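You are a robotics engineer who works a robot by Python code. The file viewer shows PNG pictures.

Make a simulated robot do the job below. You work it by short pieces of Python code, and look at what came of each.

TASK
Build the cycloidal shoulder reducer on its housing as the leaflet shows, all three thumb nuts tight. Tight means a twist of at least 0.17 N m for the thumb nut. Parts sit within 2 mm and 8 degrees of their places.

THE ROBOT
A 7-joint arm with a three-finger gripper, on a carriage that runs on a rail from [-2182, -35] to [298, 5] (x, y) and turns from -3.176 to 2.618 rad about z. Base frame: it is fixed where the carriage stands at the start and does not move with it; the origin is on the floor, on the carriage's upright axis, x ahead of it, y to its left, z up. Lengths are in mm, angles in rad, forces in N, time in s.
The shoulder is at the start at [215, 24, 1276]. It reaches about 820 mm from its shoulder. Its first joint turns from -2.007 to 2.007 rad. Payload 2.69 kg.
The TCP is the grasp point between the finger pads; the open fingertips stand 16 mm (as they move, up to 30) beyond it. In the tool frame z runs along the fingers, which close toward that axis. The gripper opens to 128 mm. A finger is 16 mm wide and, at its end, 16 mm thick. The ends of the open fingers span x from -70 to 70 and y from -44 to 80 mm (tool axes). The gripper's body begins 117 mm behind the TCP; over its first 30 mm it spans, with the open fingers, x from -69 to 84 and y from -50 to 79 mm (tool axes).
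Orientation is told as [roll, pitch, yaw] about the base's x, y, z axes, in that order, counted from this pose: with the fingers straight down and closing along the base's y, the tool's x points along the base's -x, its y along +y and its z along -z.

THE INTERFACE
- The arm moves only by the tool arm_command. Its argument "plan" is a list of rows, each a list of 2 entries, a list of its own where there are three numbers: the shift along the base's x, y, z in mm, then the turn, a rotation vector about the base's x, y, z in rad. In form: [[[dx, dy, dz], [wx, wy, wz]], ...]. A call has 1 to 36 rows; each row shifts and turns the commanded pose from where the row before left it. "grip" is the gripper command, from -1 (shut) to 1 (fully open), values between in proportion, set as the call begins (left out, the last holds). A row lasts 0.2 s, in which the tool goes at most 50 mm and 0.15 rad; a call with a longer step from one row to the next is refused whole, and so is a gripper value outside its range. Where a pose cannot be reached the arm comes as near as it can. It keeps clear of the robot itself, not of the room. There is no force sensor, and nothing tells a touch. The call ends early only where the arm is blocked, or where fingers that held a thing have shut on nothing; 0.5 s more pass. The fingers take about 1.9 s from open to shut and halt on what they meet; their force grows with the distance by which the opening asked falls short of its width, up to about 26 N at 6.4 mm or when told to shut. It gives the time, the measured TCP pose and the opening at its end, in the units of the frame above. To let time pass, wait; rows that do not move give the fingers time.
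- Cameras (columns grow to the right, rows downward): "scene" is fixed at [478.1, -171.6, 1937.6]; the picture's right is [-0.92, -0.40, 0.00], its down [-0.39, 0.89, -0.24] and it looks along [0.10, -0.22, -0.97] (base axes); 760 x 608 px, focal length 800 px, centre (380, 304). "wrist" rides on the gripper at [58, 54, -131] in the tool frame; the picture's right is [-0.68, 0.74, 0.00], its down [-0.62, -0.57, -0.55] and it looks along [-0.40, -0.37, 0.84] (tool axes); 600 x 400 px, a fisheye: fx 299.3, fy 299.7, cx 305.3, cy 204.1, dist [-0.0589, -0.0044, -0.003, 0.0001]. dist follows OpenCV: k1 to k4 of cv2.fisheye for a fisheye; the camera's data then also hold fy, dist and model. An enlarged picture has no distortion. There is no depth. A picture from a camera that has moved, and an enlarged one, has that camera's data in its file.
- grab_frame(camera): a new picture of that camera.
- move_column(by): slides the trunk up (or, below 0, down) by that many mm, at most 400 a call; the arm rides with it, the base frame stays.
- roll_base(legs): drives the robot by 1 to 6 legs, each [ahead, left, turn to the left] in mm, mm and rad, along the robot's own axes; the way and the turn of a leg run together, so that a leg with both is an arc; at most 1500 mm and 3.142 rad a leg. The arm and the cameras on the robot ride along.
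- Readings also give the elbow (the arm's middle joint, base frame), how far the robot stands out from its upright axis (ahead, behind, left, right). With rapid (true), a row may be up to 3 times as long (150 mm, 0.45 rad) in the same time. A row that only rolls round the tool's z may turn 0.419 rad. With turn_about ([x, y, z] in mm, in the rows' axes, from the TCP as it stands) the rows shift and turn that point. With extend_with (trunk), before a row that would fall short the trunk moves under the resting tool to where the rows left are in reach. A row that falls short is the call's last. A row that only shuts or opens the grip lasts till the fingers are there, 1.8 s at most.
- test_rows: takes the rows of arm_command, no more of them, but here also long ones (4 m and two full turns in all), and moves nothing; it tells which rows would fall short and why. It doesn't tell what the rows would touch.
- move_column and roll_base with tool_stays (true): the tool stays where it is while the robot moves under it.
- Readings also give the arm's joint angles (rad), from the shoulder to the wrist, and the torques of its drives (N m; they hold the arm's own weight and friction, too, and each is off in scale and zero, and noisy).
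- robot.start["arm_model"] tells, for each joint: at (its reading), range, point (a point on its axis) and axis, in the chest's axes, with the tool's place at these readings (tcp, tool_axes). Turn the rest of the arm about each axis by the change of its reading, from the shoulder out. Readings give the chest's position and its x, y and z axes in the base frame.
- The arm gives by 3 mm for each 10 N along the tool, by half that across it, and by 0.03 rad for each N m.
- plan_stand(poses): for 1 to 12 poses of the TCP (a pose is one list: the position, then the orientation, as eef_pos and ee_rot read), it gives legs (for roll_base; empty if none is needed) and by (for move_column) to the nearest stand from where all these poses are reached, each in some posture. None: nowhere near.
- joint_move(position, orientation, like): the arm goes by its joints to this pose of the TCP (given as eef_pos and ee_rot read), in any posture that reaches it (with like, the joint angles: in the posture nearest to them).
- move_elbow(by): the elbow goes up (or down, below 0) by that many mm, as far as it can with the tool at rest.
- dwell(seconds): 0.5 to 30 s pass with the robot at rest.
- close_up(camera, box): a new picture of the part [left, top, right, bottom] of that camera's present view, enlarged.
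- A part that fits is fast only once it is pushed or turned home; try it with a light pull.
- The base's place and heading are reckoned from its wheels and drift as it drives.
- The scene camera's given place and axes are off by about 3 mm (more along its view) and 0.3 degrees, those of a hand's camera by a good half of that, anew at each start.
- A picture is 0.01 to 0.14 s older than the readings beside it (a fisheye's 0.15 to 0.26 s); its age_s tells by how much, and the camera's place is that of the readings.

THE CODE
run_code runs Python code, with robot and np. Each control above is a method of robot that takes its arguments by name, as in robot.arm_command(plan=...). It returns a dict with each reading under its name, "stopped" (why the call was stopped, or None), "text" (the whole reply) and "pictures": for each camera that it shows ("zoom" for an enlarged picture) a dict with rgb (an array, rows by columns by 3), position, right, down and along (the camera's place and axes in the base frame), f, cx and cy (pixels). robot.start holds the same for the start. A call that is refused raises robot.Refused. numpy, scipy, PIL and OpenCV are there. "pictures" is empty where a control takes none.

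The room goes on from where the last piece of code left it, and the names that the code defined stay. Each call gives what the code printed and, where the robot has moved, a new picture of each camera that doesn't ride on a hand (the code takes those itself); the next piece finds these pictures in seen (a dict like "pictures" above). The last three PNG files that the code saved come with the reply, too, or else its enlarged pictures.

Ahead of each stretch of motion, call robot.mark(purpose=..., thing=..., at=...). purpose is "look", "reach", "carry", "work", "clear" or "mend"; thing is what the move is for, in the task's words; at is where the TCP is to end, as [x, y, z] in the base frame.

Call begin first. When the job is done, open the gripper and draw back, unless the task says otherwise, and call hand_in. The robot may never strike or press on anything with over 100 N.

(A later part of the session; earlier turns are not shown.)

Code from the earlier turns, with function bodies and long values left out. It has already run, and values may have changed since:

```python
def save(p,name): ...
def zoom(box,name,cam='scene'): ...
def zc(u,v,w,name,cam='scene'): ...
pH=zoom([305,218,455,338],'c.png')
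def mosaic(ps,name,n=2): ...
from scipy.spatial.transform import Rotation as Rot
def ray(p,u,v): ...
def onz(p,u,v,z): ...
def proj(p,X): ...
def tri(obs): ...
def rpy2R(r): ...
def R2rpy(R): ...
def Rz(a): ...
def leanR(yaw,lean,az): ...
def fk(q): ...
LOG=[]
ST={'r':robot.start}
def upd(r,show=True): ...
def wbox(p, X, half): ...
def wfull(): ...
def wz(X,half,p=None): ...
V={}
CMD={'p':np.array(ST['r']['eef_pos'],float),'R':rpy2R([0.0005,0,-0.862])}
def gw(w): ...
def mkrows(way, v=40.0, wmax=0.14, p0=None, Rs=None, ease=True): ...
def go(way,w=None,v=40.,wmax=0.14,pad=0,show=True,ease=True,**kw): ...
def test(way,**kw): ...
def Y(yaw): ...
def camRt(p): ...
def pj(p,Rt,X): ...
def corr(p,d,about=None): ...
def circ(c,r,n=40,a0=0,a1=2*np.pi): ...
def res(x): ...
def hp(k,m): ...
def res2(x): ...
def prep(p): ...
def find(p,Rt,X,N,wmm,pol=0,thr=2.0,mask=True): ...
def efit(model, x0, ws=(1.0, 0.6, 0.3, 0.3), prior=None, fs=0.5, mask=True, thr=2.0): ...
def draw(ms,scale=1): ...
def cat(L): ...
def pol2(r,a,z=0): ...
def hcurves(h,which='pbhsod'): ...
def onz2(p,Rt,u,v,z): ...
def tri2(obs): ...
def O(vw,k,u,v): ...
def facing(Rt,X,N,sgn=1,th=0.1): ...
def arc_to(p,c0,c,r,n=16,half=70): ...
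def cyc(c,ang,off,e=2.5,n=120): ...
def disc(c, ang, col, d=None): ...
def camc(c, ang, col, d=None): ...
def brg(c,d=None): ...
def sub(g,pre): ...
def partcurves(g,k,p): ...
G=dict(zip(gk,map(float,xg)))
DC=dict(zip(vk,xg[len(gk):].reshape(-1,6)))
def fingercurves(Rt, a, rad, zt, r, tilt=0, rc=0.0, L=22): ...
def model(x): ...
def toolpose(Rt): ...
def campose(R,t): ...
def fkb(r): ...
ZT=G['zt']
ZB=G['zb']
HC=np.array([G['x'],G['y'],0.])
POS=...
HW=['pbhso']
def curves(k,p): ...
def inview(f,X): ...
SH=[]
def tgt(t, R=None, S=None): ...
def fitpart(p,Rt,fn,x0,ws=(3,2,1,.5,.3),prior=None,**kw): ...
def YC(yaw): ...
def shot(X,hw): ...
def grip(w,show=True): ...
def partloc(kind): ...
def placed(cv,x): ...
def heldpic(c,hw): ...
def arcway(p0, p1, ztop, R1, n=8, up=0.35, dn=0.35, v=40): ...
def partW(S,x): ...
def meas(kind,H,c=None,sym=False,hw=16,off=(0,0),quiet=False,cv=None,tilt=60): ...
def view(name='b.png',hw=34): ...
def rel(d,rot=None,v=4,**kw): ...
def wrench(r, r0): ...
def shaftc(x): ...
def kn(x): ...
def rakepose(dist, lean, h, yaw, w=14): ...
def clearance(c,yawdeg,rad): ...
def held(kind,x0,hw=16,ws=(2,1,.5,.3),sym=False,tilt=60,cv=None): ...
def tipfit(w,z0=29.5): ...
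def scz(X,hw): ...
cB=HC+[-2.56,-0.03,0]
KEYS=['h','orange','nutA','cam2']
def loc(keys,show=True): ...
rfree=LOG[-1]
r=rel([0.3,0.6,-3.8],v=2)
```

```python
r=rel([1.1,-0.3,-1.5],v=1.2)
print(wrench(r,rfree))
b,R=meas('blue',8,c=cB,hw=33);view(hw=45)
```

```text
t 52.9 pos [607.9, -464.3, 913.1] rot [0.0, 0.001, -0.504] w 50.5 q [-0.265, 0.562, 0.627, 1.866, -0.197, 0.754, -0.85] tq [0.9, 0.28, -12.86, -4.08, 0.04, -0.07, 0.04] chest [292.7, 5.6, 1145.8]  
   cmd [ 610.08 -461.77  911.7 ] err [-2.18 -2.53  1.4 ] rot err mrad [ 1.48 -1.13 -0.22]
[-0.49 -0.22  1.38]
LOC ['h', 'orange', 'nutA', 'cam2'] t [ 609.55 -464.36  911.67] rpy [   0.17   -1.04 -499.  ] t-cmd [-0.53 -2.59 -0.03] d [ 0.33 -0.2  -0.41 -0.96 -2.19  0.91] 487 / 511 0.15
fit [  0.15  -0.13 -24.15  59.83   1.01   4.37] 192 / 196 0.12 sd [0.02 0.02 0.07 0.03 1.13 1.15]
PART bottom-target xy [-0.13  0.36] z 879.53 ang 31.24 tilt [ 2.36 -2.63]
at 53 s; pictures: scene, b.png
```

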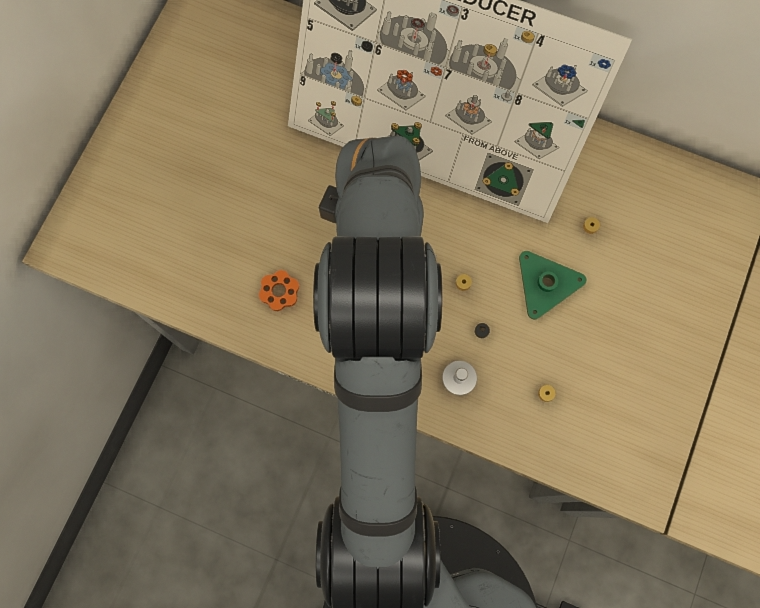

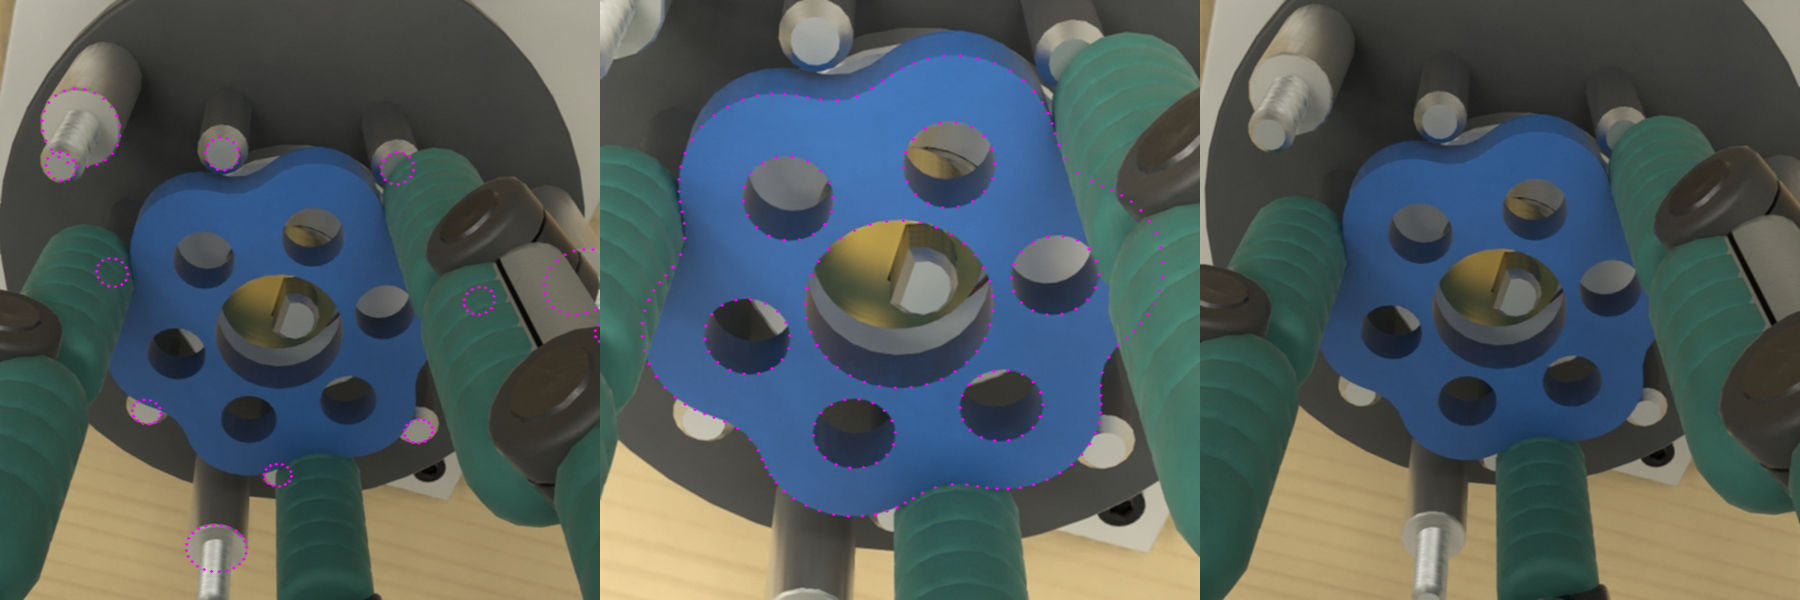

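```python
r=rel([0.1,-0.45,-0.4],v=1.2)
print(wrench(r,rfree))
b,R=meas('blue',8,c=cB,hw=33)
if np.linalg.norm((b-cB)[:2])<0.4:
    r=grip(56)
    S=loc(KEYS);p=shot(cB+[0,0,ZB+10],36);save(p,'b.png')
```

```text
t 53.4 pos [607.9, -464.3, 913.1] rot [0.0, 0.001, -0.504] w 50.5 q [-0.265, 0.562, 0.627, 1.866, -0.197, 0.754, -0.85] tq [1.24, 0.64, -11.91, -3.38, -0.01, 0.01, -0.11] chest [292.7, 5.6, 1145.8]  
   cmd [ 610.18 -462.22  911.3 ] err [-2.28 -2.08  1.8 ] rot err mrad [ 1.48 -1.13 -0.22]
[ 0.16 -0.39  3.92]
LOC ['h', 'orange', 'nutA', 'cam2'] t [ 609.6  -464.34  911.66] rpy [   0.38   -1.78 -498.97] t-cmd [-0.58 -2.12  0.36] d [ 0.37 -0.16 -0.46 -0.89 -2.86  0.85] 483 / 503 0.14
fit [  0.15  -0.13 -24.13  59.84   1.23   4.55] 187 / 191 0.12 sd [0.02 0.02 0.07 0.03 1.16 1.16]
PART bottom-target xy [-0.06  0.38] z 879.53 ang 31.25 tilt [ 1.67 -2.74]
t 54.0 pos [608.0, -464.2, 914.1] rot [0.0, 0.001, -0.504] w 55.7 q [-0.265, 0.562, 0.625, 1.869, -0.195, 0.75, -0.85] tq [0.0, 0.03, -12.51, -3.67, 0.11, -0.04, -0.04] chest [292.6, 5.7, 1145.8]  
LOC ['h', 'orange', 'nutA', 'cam2'] t [ 609.28 -463.91  911.45] rpy [   1.77   -2.5  -498.9 ] t-cmd [-0.9  -1.69  0.15] d [-0.32 -0.25  0.86 -0.34 -1.53  0.93] 496 / 517 0.17
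at 54 s; pictures: scene, b.png
```

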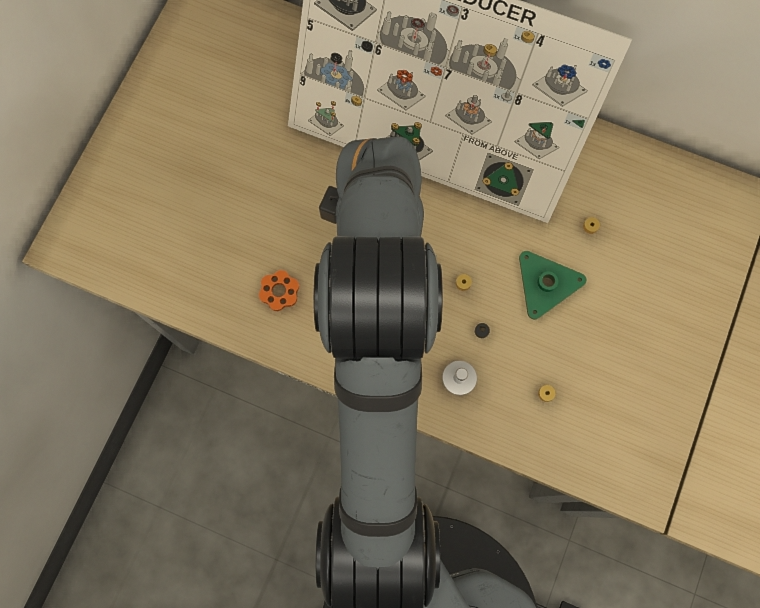

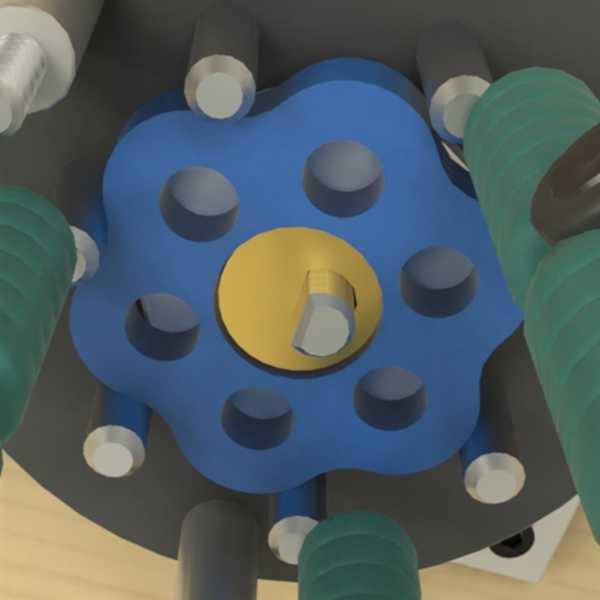

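```python
S=loc(KEYS);p=shot(cB+[0,0,ZB+8],34)
def wfit(kind,p,x0,Rt=None,ws=(1.5,1,.5,.3)):
    cv=partloc(kind);x=fitpart(p,Rt or ST['S']['Rt'],lambda x:placed(cv,x),x0,ws=ws,prior=lambda x:x[4:6]/60);print('  rel housing',x[:3]-HC-[0,0,ZB]);return x
xd=wfit('blue',p,[*cB[:2],ZB+8,31.05,0,0]);m1=fitpart.ms
p2=shot(cB+[0,0,ZB+8],15);xc=wfit('cam1',p2,[*cB[:2],ZB+8,181,0,0],ws=(.5,.3))
mosaic(draw(m1)+draw(fitpart.ms)+[p2],'b.png',3)
print([(y,round(float(clearance(pol2(2.5,1.05),y,18.5)),1)) for y in range(-120,5,5)])
```

```text
LOC ['h', 'orange', 'nutA', 'cam2'] t [ 609.29 -463.91  911.45] rpy [   1.75   -2.48 -498.91] t-cmd [-0.89 -1.68  0.15] d [-0.31 -0.24  0.87 -0.36 -1.5   0.92] 496 / 516 0.17
fit [ 609.6  -465.27  874.21   31.06   47.58  -62.52] 229 / 239 0.15 sd [0.01 0.03 0.06 0.03 1.02 0.97]
  rel housing [-2.72 -0.41  9.46]
fit [ 609.92 -464.9   872.42  181.68   -7.71    7.92] 50 / 55 0.29 sd [0.03 0.1  0.23 0.44 5.85 4.64]
  rel housing [-2.4  -0.03  7.67]
[(-120, -0.8), (-115, -0.8), (-110, -0.5), (-105, 0.1), (-100, 1.1), (-95, 2.2), (-90, 3.5), (-85, 2.8), (-80, 1.5), (-75, 0.5), (-70, -0.3), (-65, -0.7), (-60, -0.8), (-55, -0.6), (-50, 0.1), (-45, 1.0), (-40, 1.7), (-35, 2.5), (-30, 3.5), (-25, 2.9), (-20, 2.0), (-15, 1.3), (-10, 0.4), (-5, -0.3), (0, -0.8)]
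at 54 s; pictures: b.png
```

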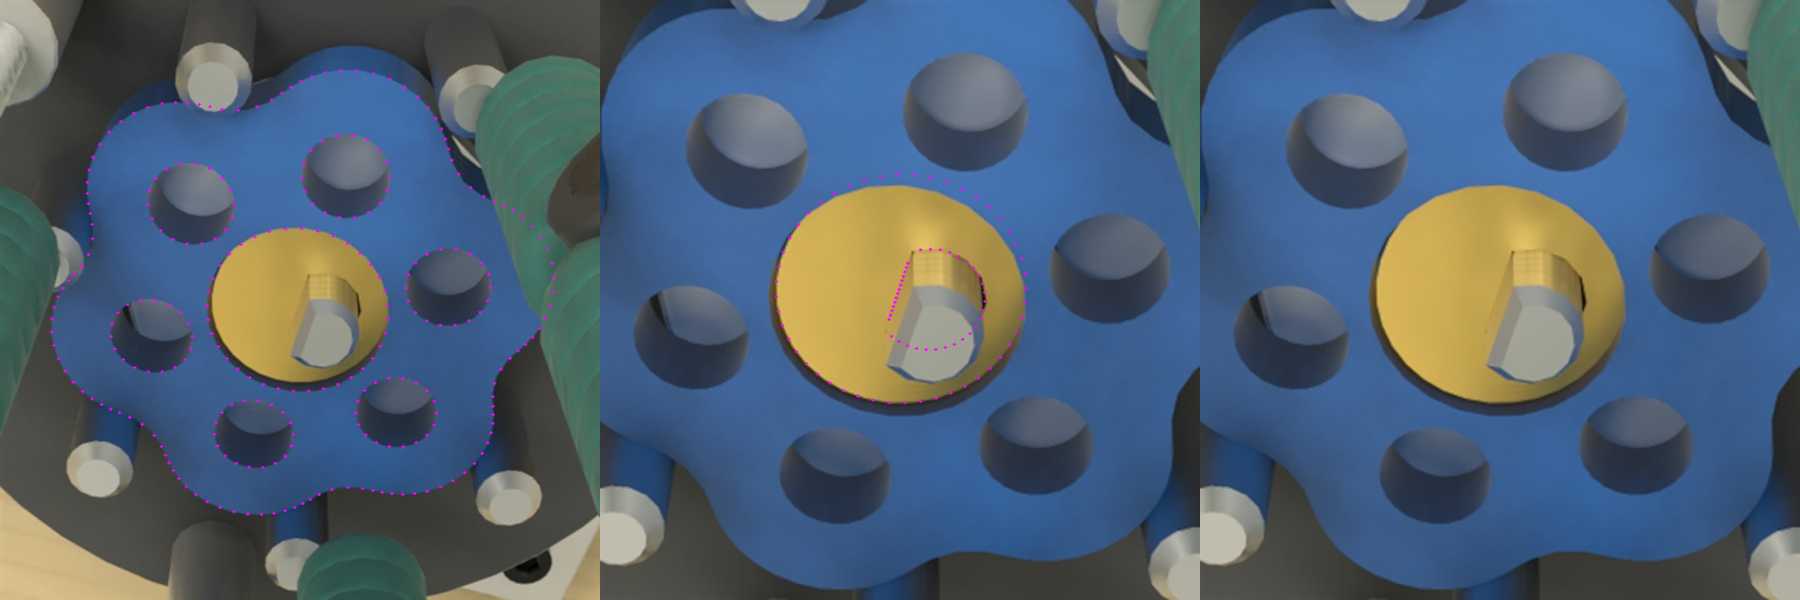

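```python
robot.mark(purpose='work',thing='blue disc',at=[float(HC[0]),float(HC[1]),901.5])
r=rel([1.5,-0.5,1.5],w=20,pad=2)
rfree=LOG[-1]
r=go([(CMD['p']+[1.0,0,-6],None,3),(CMD['p']+[1.0,0,-12],None,2)])
print(wrench(r,rfree))
S=loc(KEYS);p=shot(cB+[0,0,ZB+8],34)
xd=wfit('blue',p,[*cB[:2],ZB+8,31.05,0,0]);mosaic(draw(fitpart.ms)+[shot(cB+[0,0,ZB+8],15)],'b.png')
```

```text
t 55.0 pos [611.3, -463.7, 915.2] rot [-0.001, 0.001, -0.505] w 19.8 q [-0.267, 0.559, 0.628, 1.862, -0.197, 0.757, -0.843] tq [1.08, 0.44, -13.92, -3.95, -0.11, -0.07, -0.1] chest [292.9, 5.5, 1145.7]  
   cmd [ 611.68 -462.72  912.8 ] err [-0.38 -0.98  2.4 ] rot err mrad [ 0.6  -0.64 -1.22]
t 56.4 pos [610.7, -464.3, 903.6] rot [-0.001, 0.0, -0.507] w 19.8 q [-0.269, 0.562, 0.656, 1.862, -0.188, 0.724, -0.834] tq [1.16, 0.55, -11.96, -3.96, -0.1, -0.59, -0.04] chest [292.6, 7.0, 1146.6]  
   cmd [ 612.68 -462.72  900.8 ] err [-1.98 -1.58  2.8 ] rot err mrad [ 0.12 -1.52 -3.22]
[-0.85  1.83  6.46]
LOC ['h', 'orange', 'nutA', 'cam2'] t [ 611.71 -464.33  901.73] rpy [   0.57   -1.94 -501.65] t-cmd [-0.97 -1.61  0.93] d [ 0.86 -0.39  0.22 -1.75 -0.67  1.26] 485 / 501 0.14
fit [ 610.08 -464.88  872.82   31.17   -0.6    -1.53] 81 / 94 0.3 sd [0.01 0.04 0.09 0.05 1.64 2.36]
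  rel housing [-2.24 -0.02  8.07]
at 56 s; pictures: scene, b.png
```

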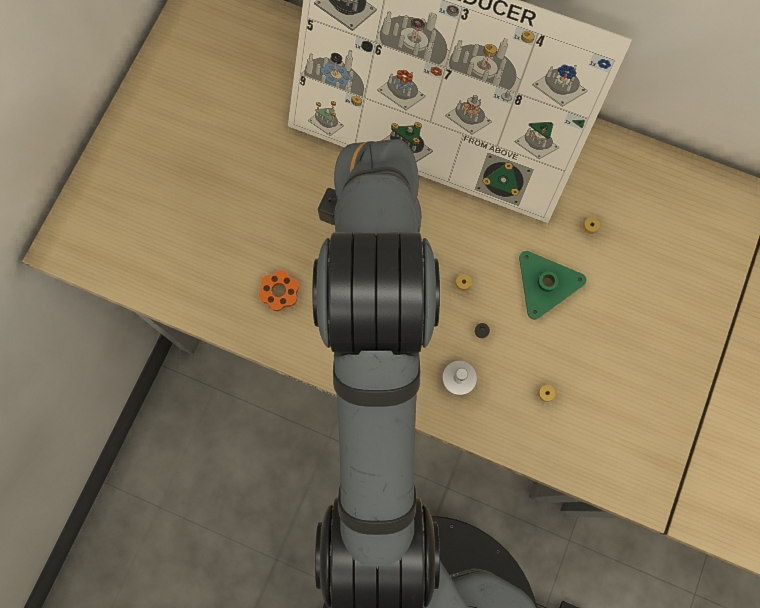

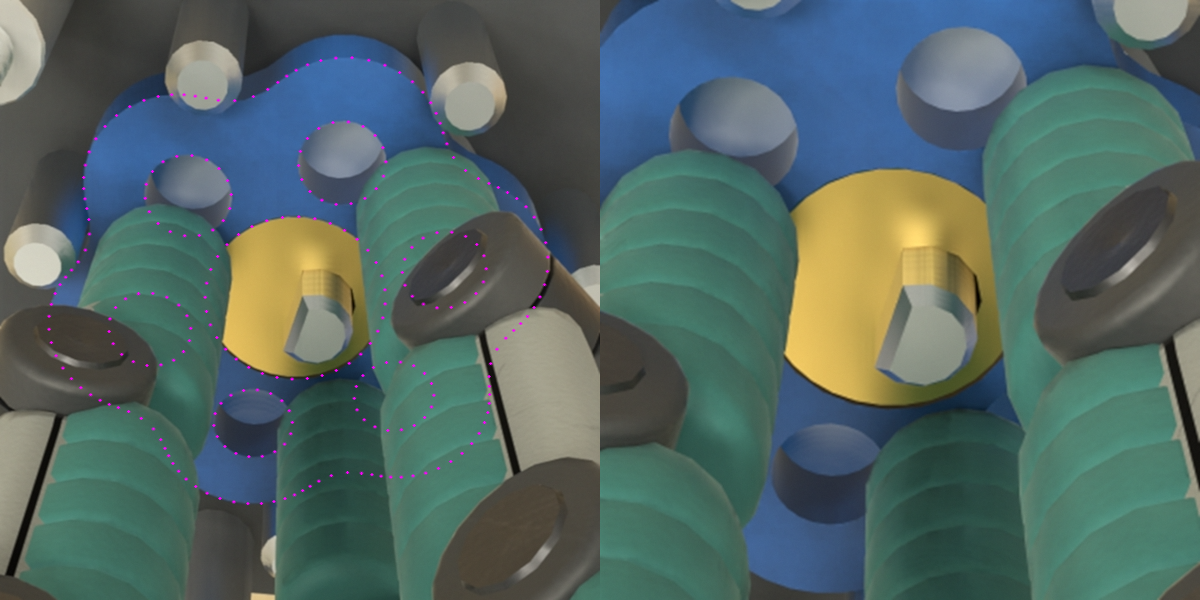

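```python
robot.mark(purpose='clear',thing='blue disc',at=[612,-464,926])
rel([0,0,25],v=12,show=False)
c=np.array([G['kx'],G['ky'],ZT]);yg=np.radians(-89+108.03)
robot.mark(purpose='reach',thing='black cam',at=[float(c[0]),float(c[1]),ZT+30.5])
o=np.array([0,1.8,0.0])
way=[([610,-463,950],YC(-0.48),28),([540,-458,955],YC(-0.15)),([465,-452,930],YC(0.25)),(c+[0,0,75]+o,YC(yg),30),(c+[0,0,42]+o,None,14)]
test(way)
r=go(way,w=38,v=40)
S=loc(['cam2','nutA','h','cover','nutB']);print(S['t']-c)
V['6']={'out':shot([448,-375,ZT+22],32) if inview(S['f'],[448,-375,ZT+22]) else None,'Rt':S['Rt']}
save(S['f'],'a.png');mosaic(draw(S['ms'])[:3],'b.png',3)
```

```text
every row is in reach
t 60.3 pos [444.2, -453.1, 860.9] rot [-0.002, -0.001, 0.328] w 37.6 q [0.002, 0.675, 0.635, 2.243, -0.068, 0.305, -1.951] tq [1.25, 0.45, -12.06, -2.7, -0.19, -0.12, -0.01] chest [294.2, 5.6, 1144.6]  
   cmd [ 445.1  -451.55  859.71] err [-0.9  -1.55  1.19] rot err mrad [-0.57 -3.59 -2.13]
LOC ['cam2', 'nutA', 'h', 'cover'] t [ 444.62 -454.9   858.61] rpy [  9.91 -12.52 333.45] t-cmd [-0.48 -3.36 -1.1 ] d [-2.   -4.82 -1.44 11.96 -6.94  2.28] 184 / 245 0.59
[-0.48 -1.56 40.9 ]
at 60 s; pictures: scene, a.png, b.png
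```

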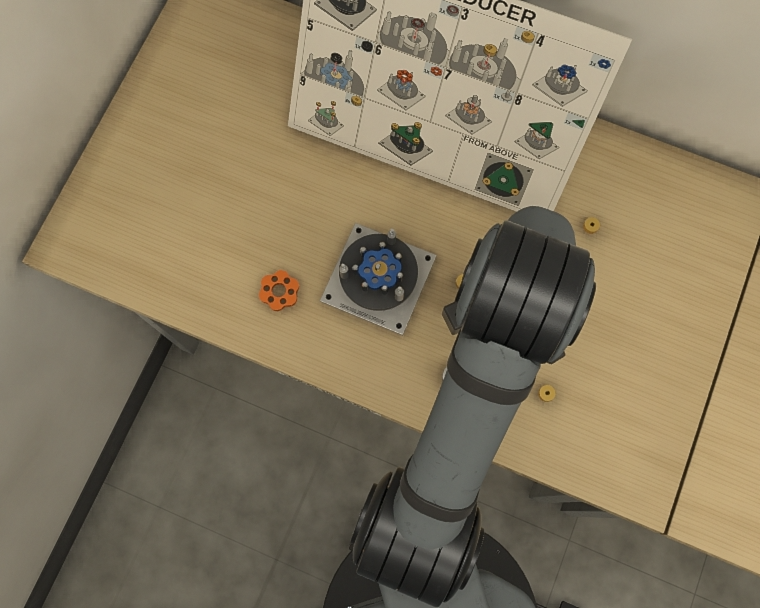

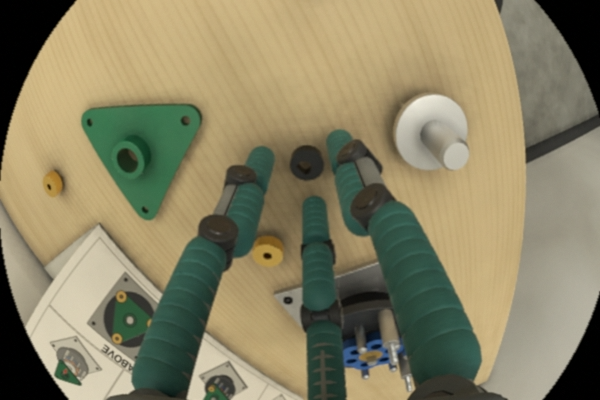

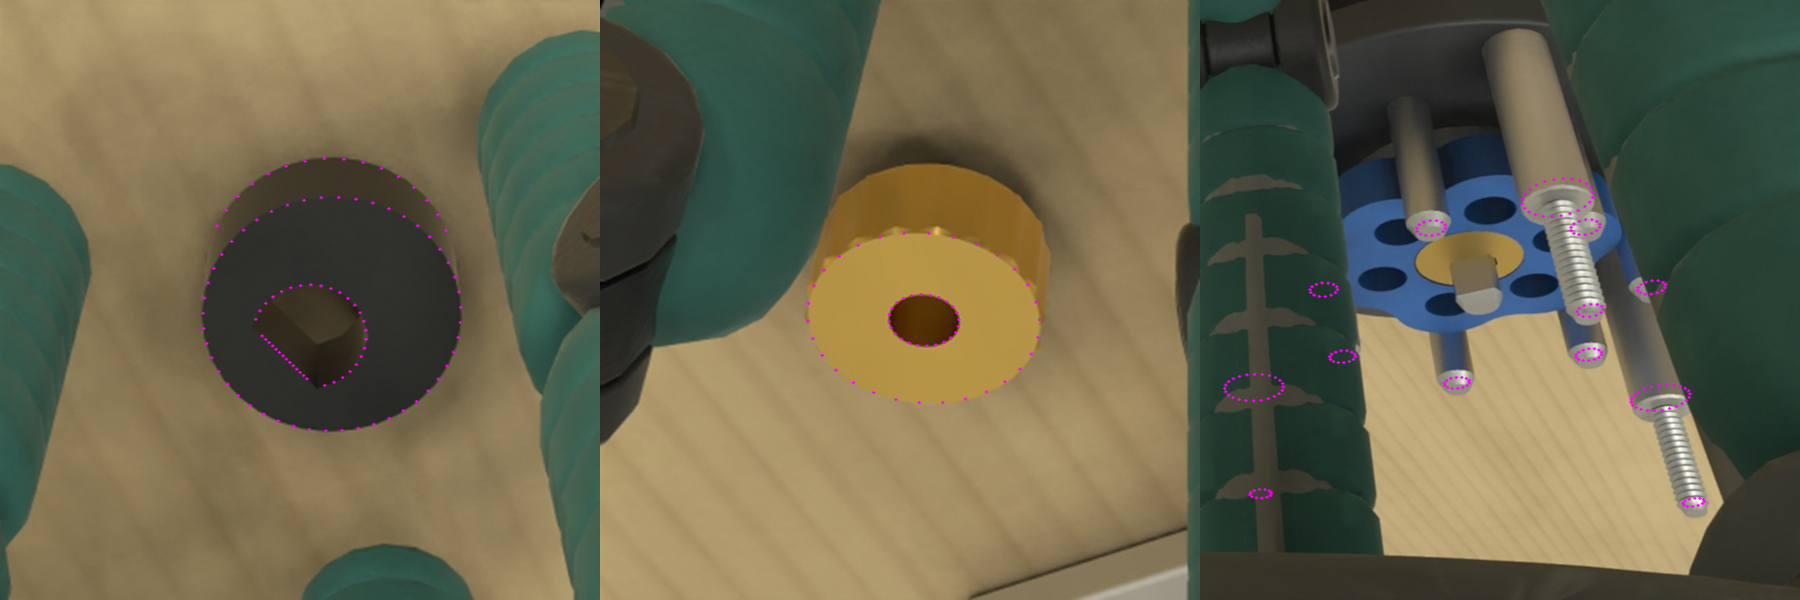

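```python
for ks in (['nutA','h','cover','nutC'],['cam2','h','cover'],['cam2','nutA','h'],['cam2','nutA','cover']):
    S=loc(ks)
mosaic(draw(S['ms'])[:3],'b.png',3)
```

```text
LOC ['nutA', 'h', 'cover', 'nutC'] t [ 444.91 -454.57  858.08] rpy [  0.5   -4.61 331.31] t-cmd [-0.18 -3.03 -1.63] d [-1.06 -2.8  -2.    0.48 -2.53  0.07] 205 / 226 0.17
LOC ['cam2', 'h', 'cover'] t [ 445.1  -454.61  858.01] rpy [  0.64  -3.52 330.53] t-cmd [-0.   -3.06 -1.7 ] d [-0.71 -2.75 -1.99  0.26 -1.45 -0.7 ] 229 / 244 0.16
LOC ['cam2', 'nutA', 'h'] t [ 445.1  -454.63  858.  ] rpy [  1.14  -3.71 330.64] t-cmd [-0.   -3.08 -1.71] d [-0.71 -2.85 -1.99  0.79 -1.47 -0.59] 202 / 219 0.19
LOC ['cam2', 'nutA', 'cover'] t [ 445.13 -454.62  857.98] rpy [  0.92  -3.06 330.41] t-cmd [ 0.03 -3.08 -1.73] d [-0.6  -2.77 -1.98  0.37 -0.92 -0.82] 229 / 234 0.11
at 60 s; pictures: b.png
```

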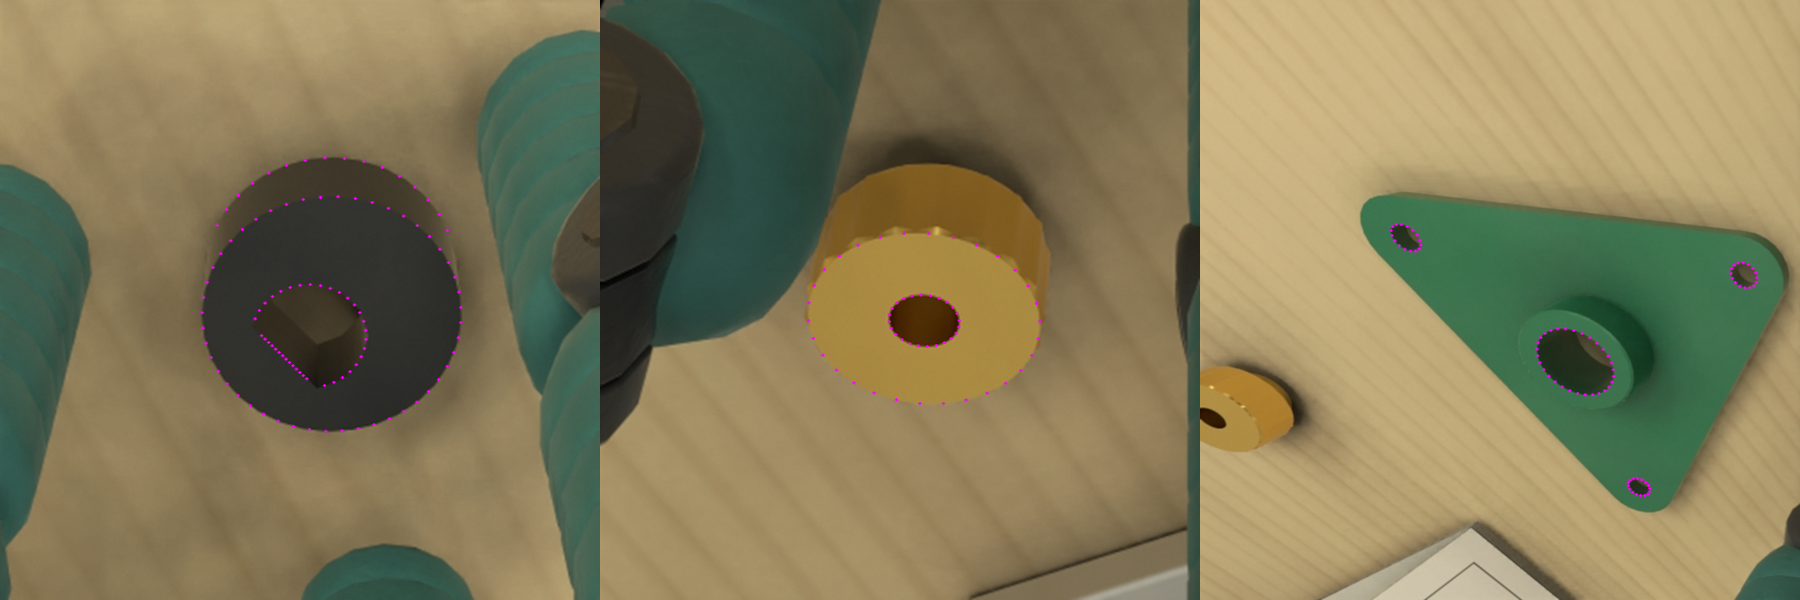

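```python
rel([-0.2,1.3,-9.2])
S=loc(['cam2','nutA','cover']);print(S['t']-c)
if abs(S['t'][2]-ZT-31)<1.4 and np.linalg.norm((S['t']-c)[:2])<3:
    r=grip(16)
    hc=held('cam2',[0.3,-0.27,ZT+8-S['t'][2],G['ka']-np.degrees(R2rpy(S['R'])[2]),0,0])
    mosaic(draw(fitpart.ms)+[heldpic(hc,32)],'b.png',2)
```

```text
t 61.2 pos [442.2, -452.7, 851.4] rot [0.001, -0.001, 0.327] w 37.6 q [-0.002, 0.682, 0.665, 2.246, -0.065, 0.267, -1.939] tq [0.94, 0.78, -12.19, -2.03, -0.13, -0.1, 0.04] chest [293.0, 4.8, 1146.5]  
   cmd [ 444.9  -450.25  850.51] err [-2.7  -2.45  0.89] rot err mrad [ 2.26 -2.63 -3.14]
LOC ['cam2', 'nutA', 'cover'] t [ 444.38 -454.23  851.14] rpy [  0.44  -2.34 331.36] t-cmd [-0.51 -3.98  0.63] d [-1.21 -2.25  1.59  1.18 -1.7   3.68] 230 / 234 0.12
[-0.71 -0.88 33.43]
at 61 s; pictures: scene, 452_zoom.png, 453_zoom.png, 454_zoom.png
```

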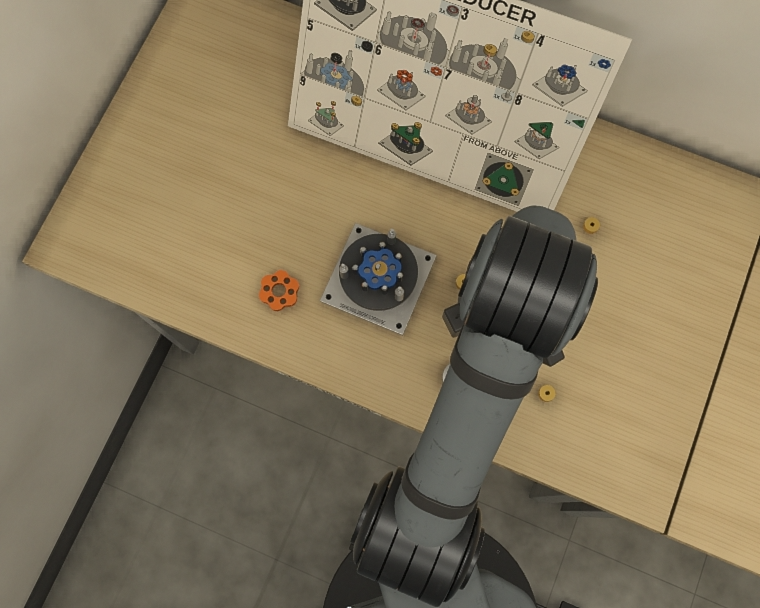

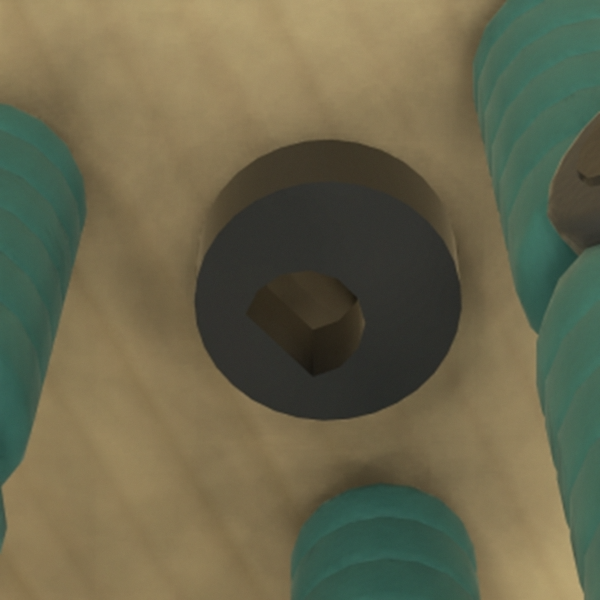

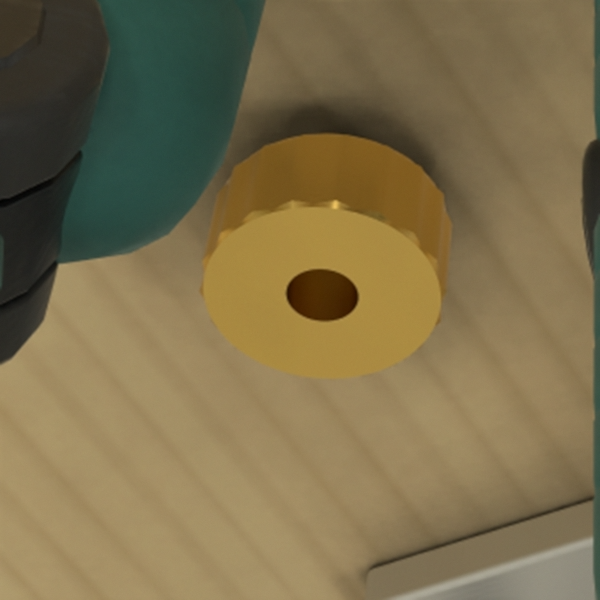

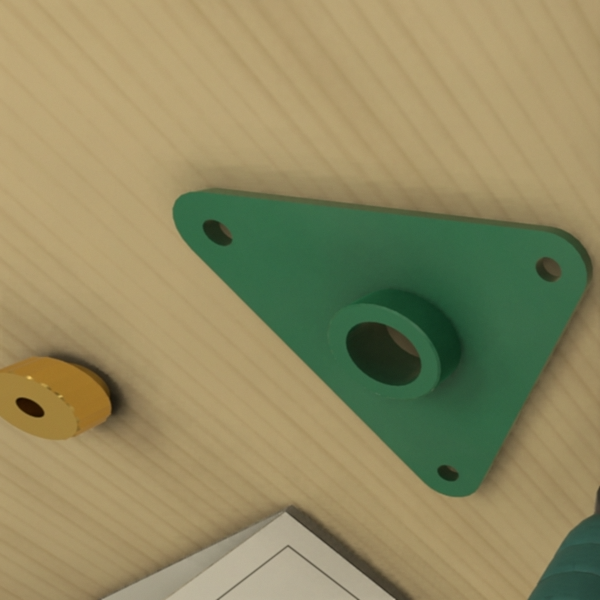

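```python
rel([0.3,0.7,-2.4])
S=loc(['cam2','nutA','cover']);print(S['t']-c)
if abs(S['t'][2]-ZT-31)<1.4 and np.linalg.norm((S['t']-c)[:2])<3:
    r=grip(16)
    hc=held('cam2',[0.3,-0.27,ZT+8-S['t'][2],G['ka']-np.degrees(R2rpy(S['R'])[2]),0,0])
    mosaic(draw(fitpart.ms)+[heldpic(hc,32)],'b.png',2)
```

```text
t 61.6 pos [442.8, -452.1, 849.4] rot [0.0, 0.0, 0.328] w 37.6 q [-0.003, 0.682, 0.67, 2.244, -0.068, 0.262, -1.932] tq [0.64, 0.82, -10.76, -2.15, -0.03, -0.49, -0.05] chest [293.0, 5.0, 1146.5]  
   cmd [ 445.2  -449.55  848.11] err [-2.4  -2.55  1.29] rot err mrad [ 1.   -2.   -2.14]
LOC ['cam2', 'nutA', 'cover'] t [ 444.18 -453.13  849.5 ] rpy [  0.71  -2.63 330.11] t-cmd [-1.01 -3.59  1.39] d [-1.59 -3.52  1.56  0.12 -1.96  1.19] 232 / 234 0.12
[-0.91  0.21 31.79]
t 62.8 pos [443.9, -451.2, 849.3] rot [-0.002, 0.0, 0.328] w 20.5 q [-0.005, 0.684, 0.672, 2.248, -0.065, 0.255, -1.932] tq [1.51, 0.42, -11.01, -2.14, -0.28, 0.06, -0.07] chest [293.0, 5.1, 1146.5]  
fit [  0.27  -0.2  -21.85 -88.7   -3.79  -6.85] 55 / 60 0.26 sd [0.05 0.05 0.13 0.31 3.78 4.22]
at 63 s; pictures: scene, b.png
```

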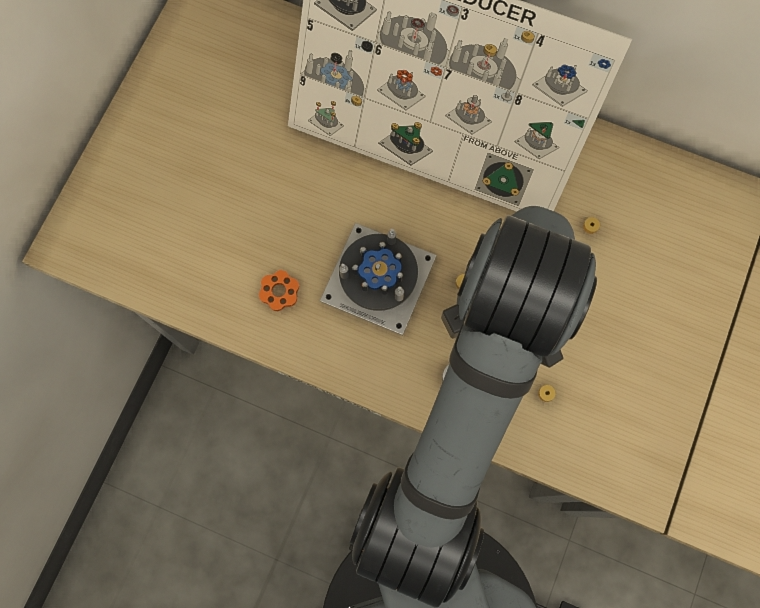

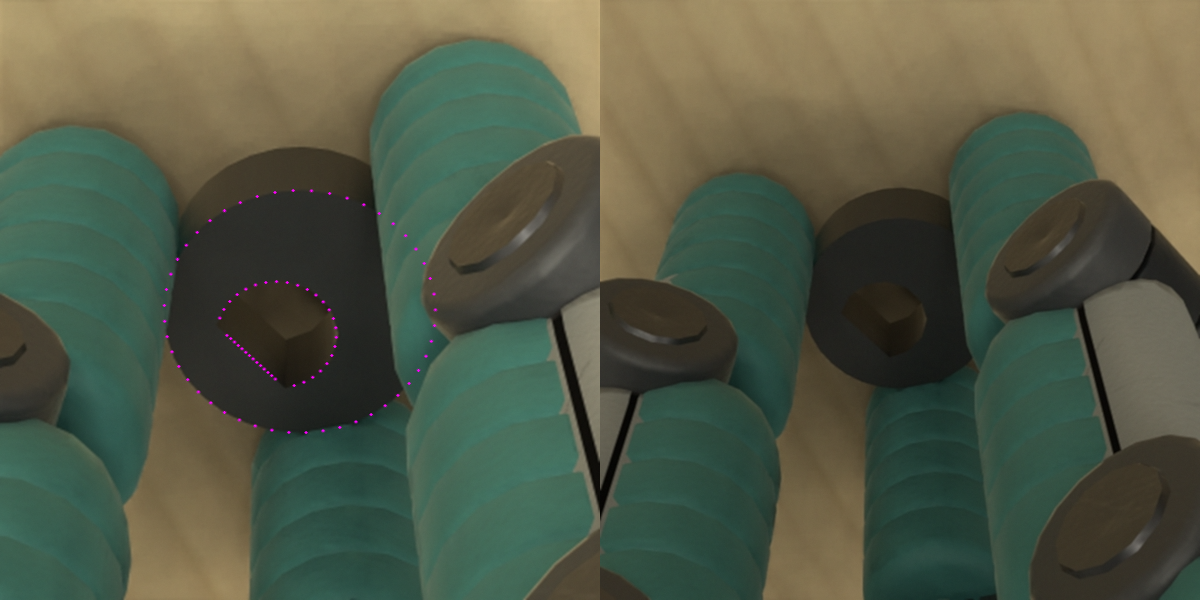

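```python
yaw=np.radians(-178.95+88.7);ct=HC+pol2(2.5,1.05)-Rz(yaw)@[0.3,-0.27,0]
robot.mark(purpose='carry',thing='black cam',at=[float(ct[0]),float(ct[1]),902.6])
OFF=np.array([0.5,2.6,-0.8])
way=[([446,-450,882],YC(0.3)),([470,-452,938],YC(0.0)),([540,-457,958],YC(-0.8)),([604,-462,952],YC(yaw+0.05)),(ct+[0,0,936]+OFF,YC(yaw),20),(ct+[0,0,916]+OFF,None,10)]
test(way)
r=go(way,v=38)
G['ux'],G['uy'],G['ua']=float(xd[0]),float(xd[1]),float(xd[3])
KEYS=['h','orange','nutA','cover']
b,R=meas('cam2',8,off=(2.5,0));view();save(ST['S']['f'],'a.png')
```

```text
every row is in reach
t 66.7 pos [615.2, -466.1, 915.1] rot [0.003, -0.001, -1.575] w 20.5 q [-0.391, 0.721, 0.656, 1.794, -0.204, 0.801, 0.173] tq [0.52, 0.9, -13.97, -4.33, -0.06, -0.16, -0.06] chest [293.1, 4.7, 1146.5]  
   cmd [ 615.59 -461.92  915.2 ] err [-0.39 -4.18 -0.1 ] rot err mrad [-0.02 -4.99  2.16]
LOC ['h', 'nutA', 'cover'] t [ 616.01 -465.17  916.19] rpy [    4.5     -3.27 -1571.25] t-cmd [ 0.42 -3.25  0.99] d [ 2.29  0.48  2.51 -2.52  0.05  2.38] 108 / 123 0.19
fit [  0.3   -0.23 -21.79 -89.16  -9.22  -3.06] 54 / 59 0.25 sd [0.05 0.05 0.13 0.3  4.02 4.24]
PART bottom-target xy [ 1.02 -0.76] z 886.41 ang -179.19 tilt [4.73 6.32]
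at 67 s; pictures: scene, b.png, a.png
```

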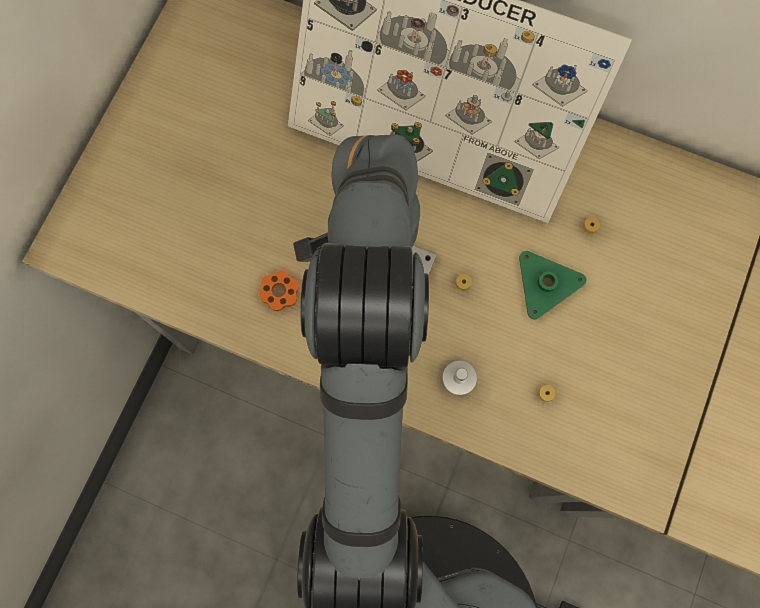

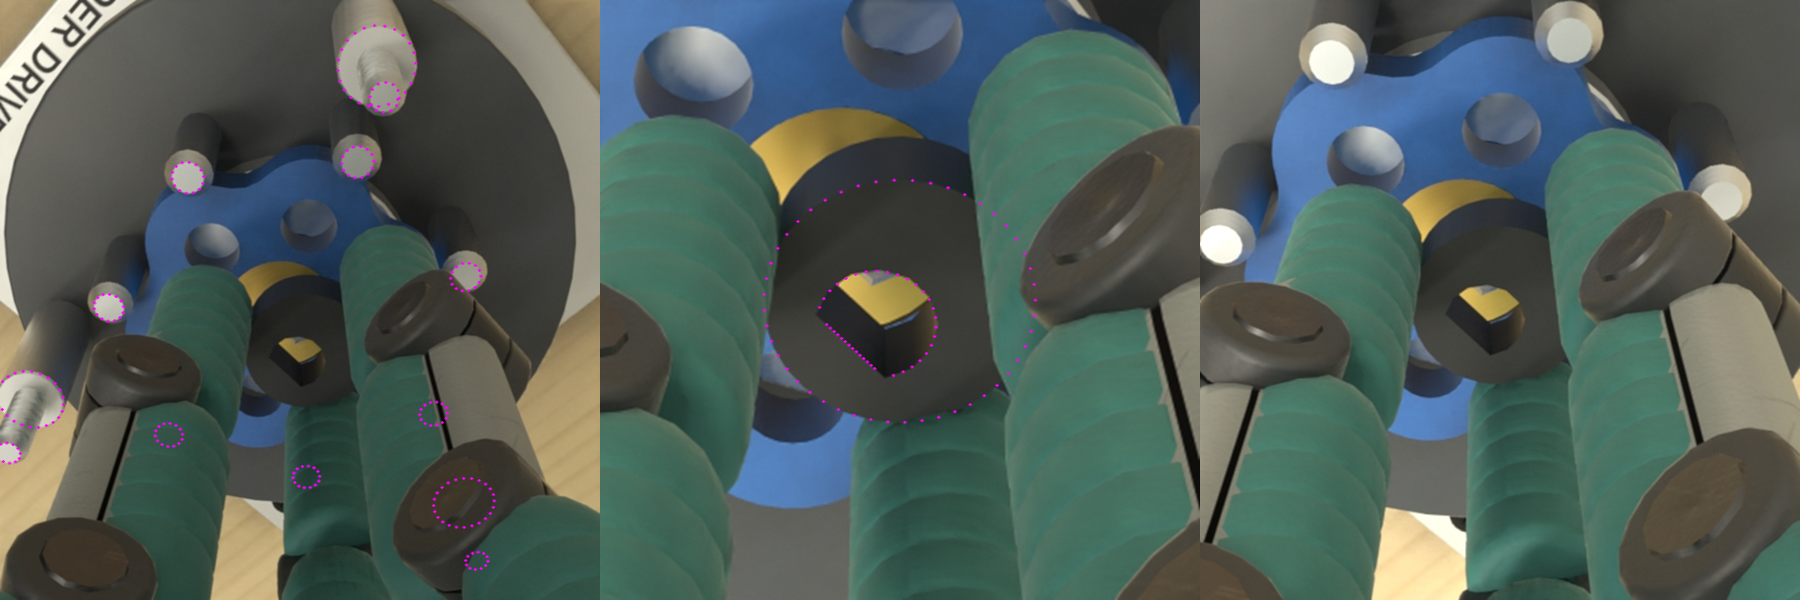

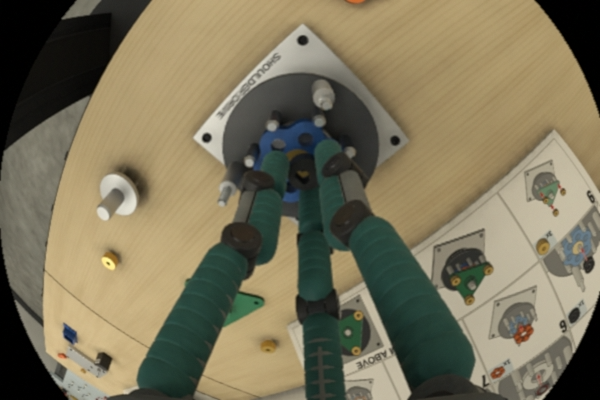

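```python
SC=dict(R=77.7,a=46.04,z0=ZT+6,z1=ZT+8.7,r=4.2)
def screwc(s,i,p):
    c=HC+pol2(s['R'],s['a']+90*i);c0=HC+pol2(77.7,46.04+90*i);t=np.array(p['position']);a=np.arctan2(t[1]-c0[1],t[0]-c0[0])
    return [(*cat([circ(c+[0,0,s['z0']],s['r'],14,a-1.4,a+1.4),circ(c+[0,0,s['z1']],s['r'],14,a+np.pi-1.4,a+np.pi+1.4)]),1)]
vs=[(pH,corr(pH,DC['S'])),(V['1']['h'],corr(V['1']['h'],DC['1'])),(V['2']['h'],corr(V['2']['h'],DC['2']))]
m=lambda x:[(p,Rt,*c) for p,Rt in vs for i in range(4) for c in screwc(dict(zip(SC,x)),i,p)]
x=efit(m,list(SC.values()),ws=(1.5,1,.6),fs=1);SC=dict(zip(SC,map(float,x)));print(SC,efit.info)
for i in range(4): POS['s%d'%i]=(HC+pol2(SC['R'],SC['a']+90*i,SC['z1']),14)
def curves(k,p):
    if k=='h': return hcurves(G,HW[0])
    if k[0]=='s' and len(k)==2: return screwc(SC,int(k[1]),p)
    return partcurves(G,k,p)
SCR=['s0','s1','s2','s3'];KEYS=['h','nutB','nutC']+SCR
b,R=meas('cam2',8,off=(2.5,0));mosaic(draw(ST['S']['ms'],0.6),'b.png',4)
```

```text
{'R': 77.67293904196218, 'a': 46.04917318367958, 'z0': 823.7832939353677, 'z1': 826.6665327376949, 'r': 4.069099783665785} {'n': 283, 'inl': 278, 'med': 0.18, 'sd': array([0.01, 0.01, 0.09, 0.08, 0.02])}
LOC ['h', 'nutB', 'nutC', 's0', 's1', 's2', 's3'] t [ 615.99 -465.14  916.28] rpy [    5.31    -4.16 -1571.4 ] t-cmd [ 0.39 -3.22  1.08] d [ 2.16  0.62  2.59 -3.41 -0.75  2.23] 234 / 299 0.29
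fit [  0.3   -0.24 -21.8  -89.14  -9.43  -2.53] 54 / 59 0.26 sd [0.05 0.05 0.13 0.3  4.02 4.28]
PART bottom-target xy [ 1.01 -0.75] z 886.5 ang -179.17 tilt [4.12 6.69]
at 67 s; pictures: b.png
```

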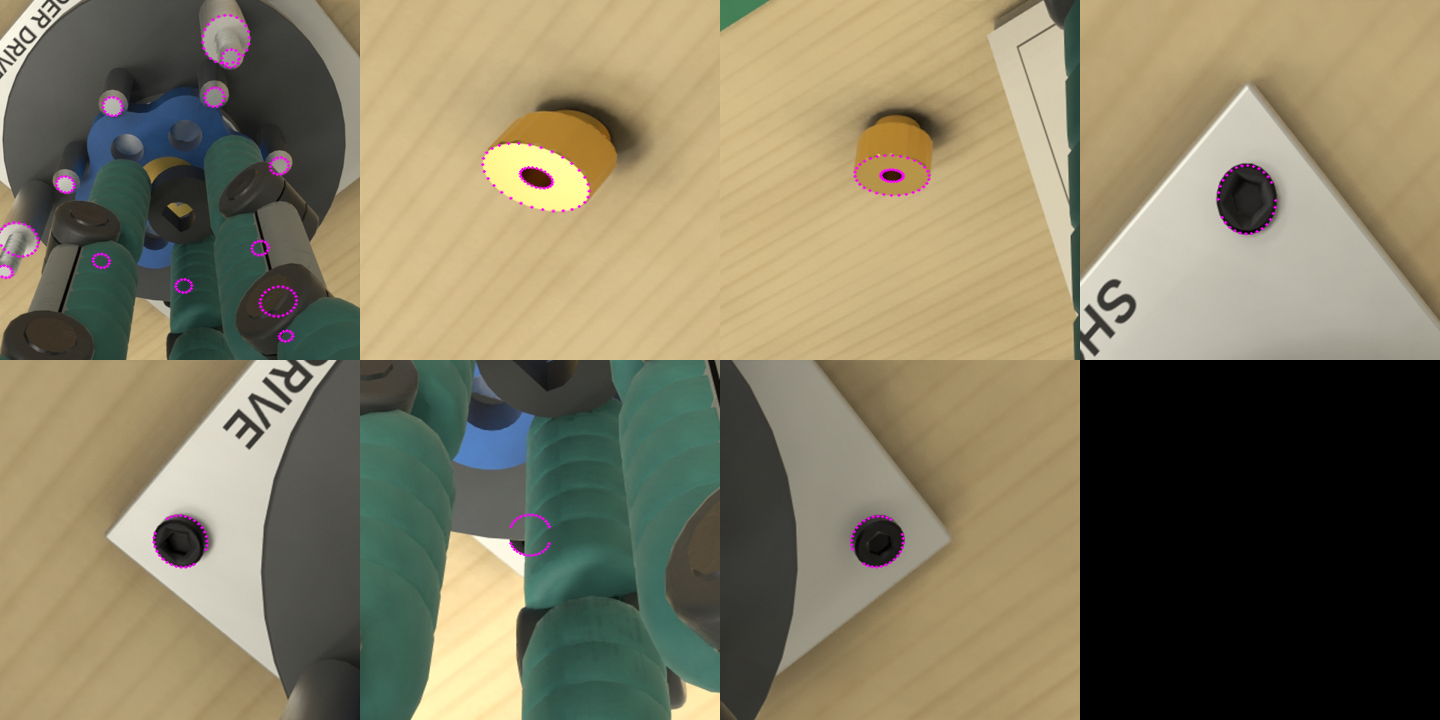

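```python
def screwc(s,i,p):
    c=HC+pol2(s['R'],s['a']+90*i);t=np.array(p['position']);a=np.arctan2(t[1]-c[1],t[0]-c[0])
    return [(*circ(c+[0,0,s['z1']],s['r']+0.05,16,a+np.pi-1.4,a+np.pi+1.4),1)]
rfree=LOG[-1]
r=rel([-0.8,0.7,-5.2],v=2.7,pad=1)
b,R=meas('cam2',8,off=(2.5,0));view()
```

```text
t 67.4 pos [613.2, -463.1, 909.6] rot [0.003, -0.003, -1.574] w 20.5 q [-0.394, 0.726, 0.667, 1.801, -0.199, 0.778, 0.176] tq [0.62, 1.18, -13.97, -4.03, -0.17, 0.09, 0.04] chest [293.1, 4.9, 1146.5]  
   cmd [ 614.79 -461.22  910.  ] err [-1.59 -1.88 -0.4 ] rot err mrad [-2.01 -4.99  3.17]
LOC ['h', 'nutB', 'nutC', 's0', 's1', 's2', 's3'] t [ 614.84 -464.95  909.68] rpy [    4.45    -4.78 -1570.58] t-cmd [ 0.05 -3.73 -0.32] d [ 2.48 -1.06  2.21  0.07  0.55  1.31] 244 / 257 0.26
fit [  0.3   -0.25 -21.82 -89.14  -9.67  -0.55] 54 / 59 0.23 sd [0.05 0.05 0.13 0.3  3.86 4.28]
PART bottom-target xy [-0.18 -0.57] z 879.88 ang -179.13 tilt [5.21 5.33]
at 67 s; pictures: scene, b.png
```

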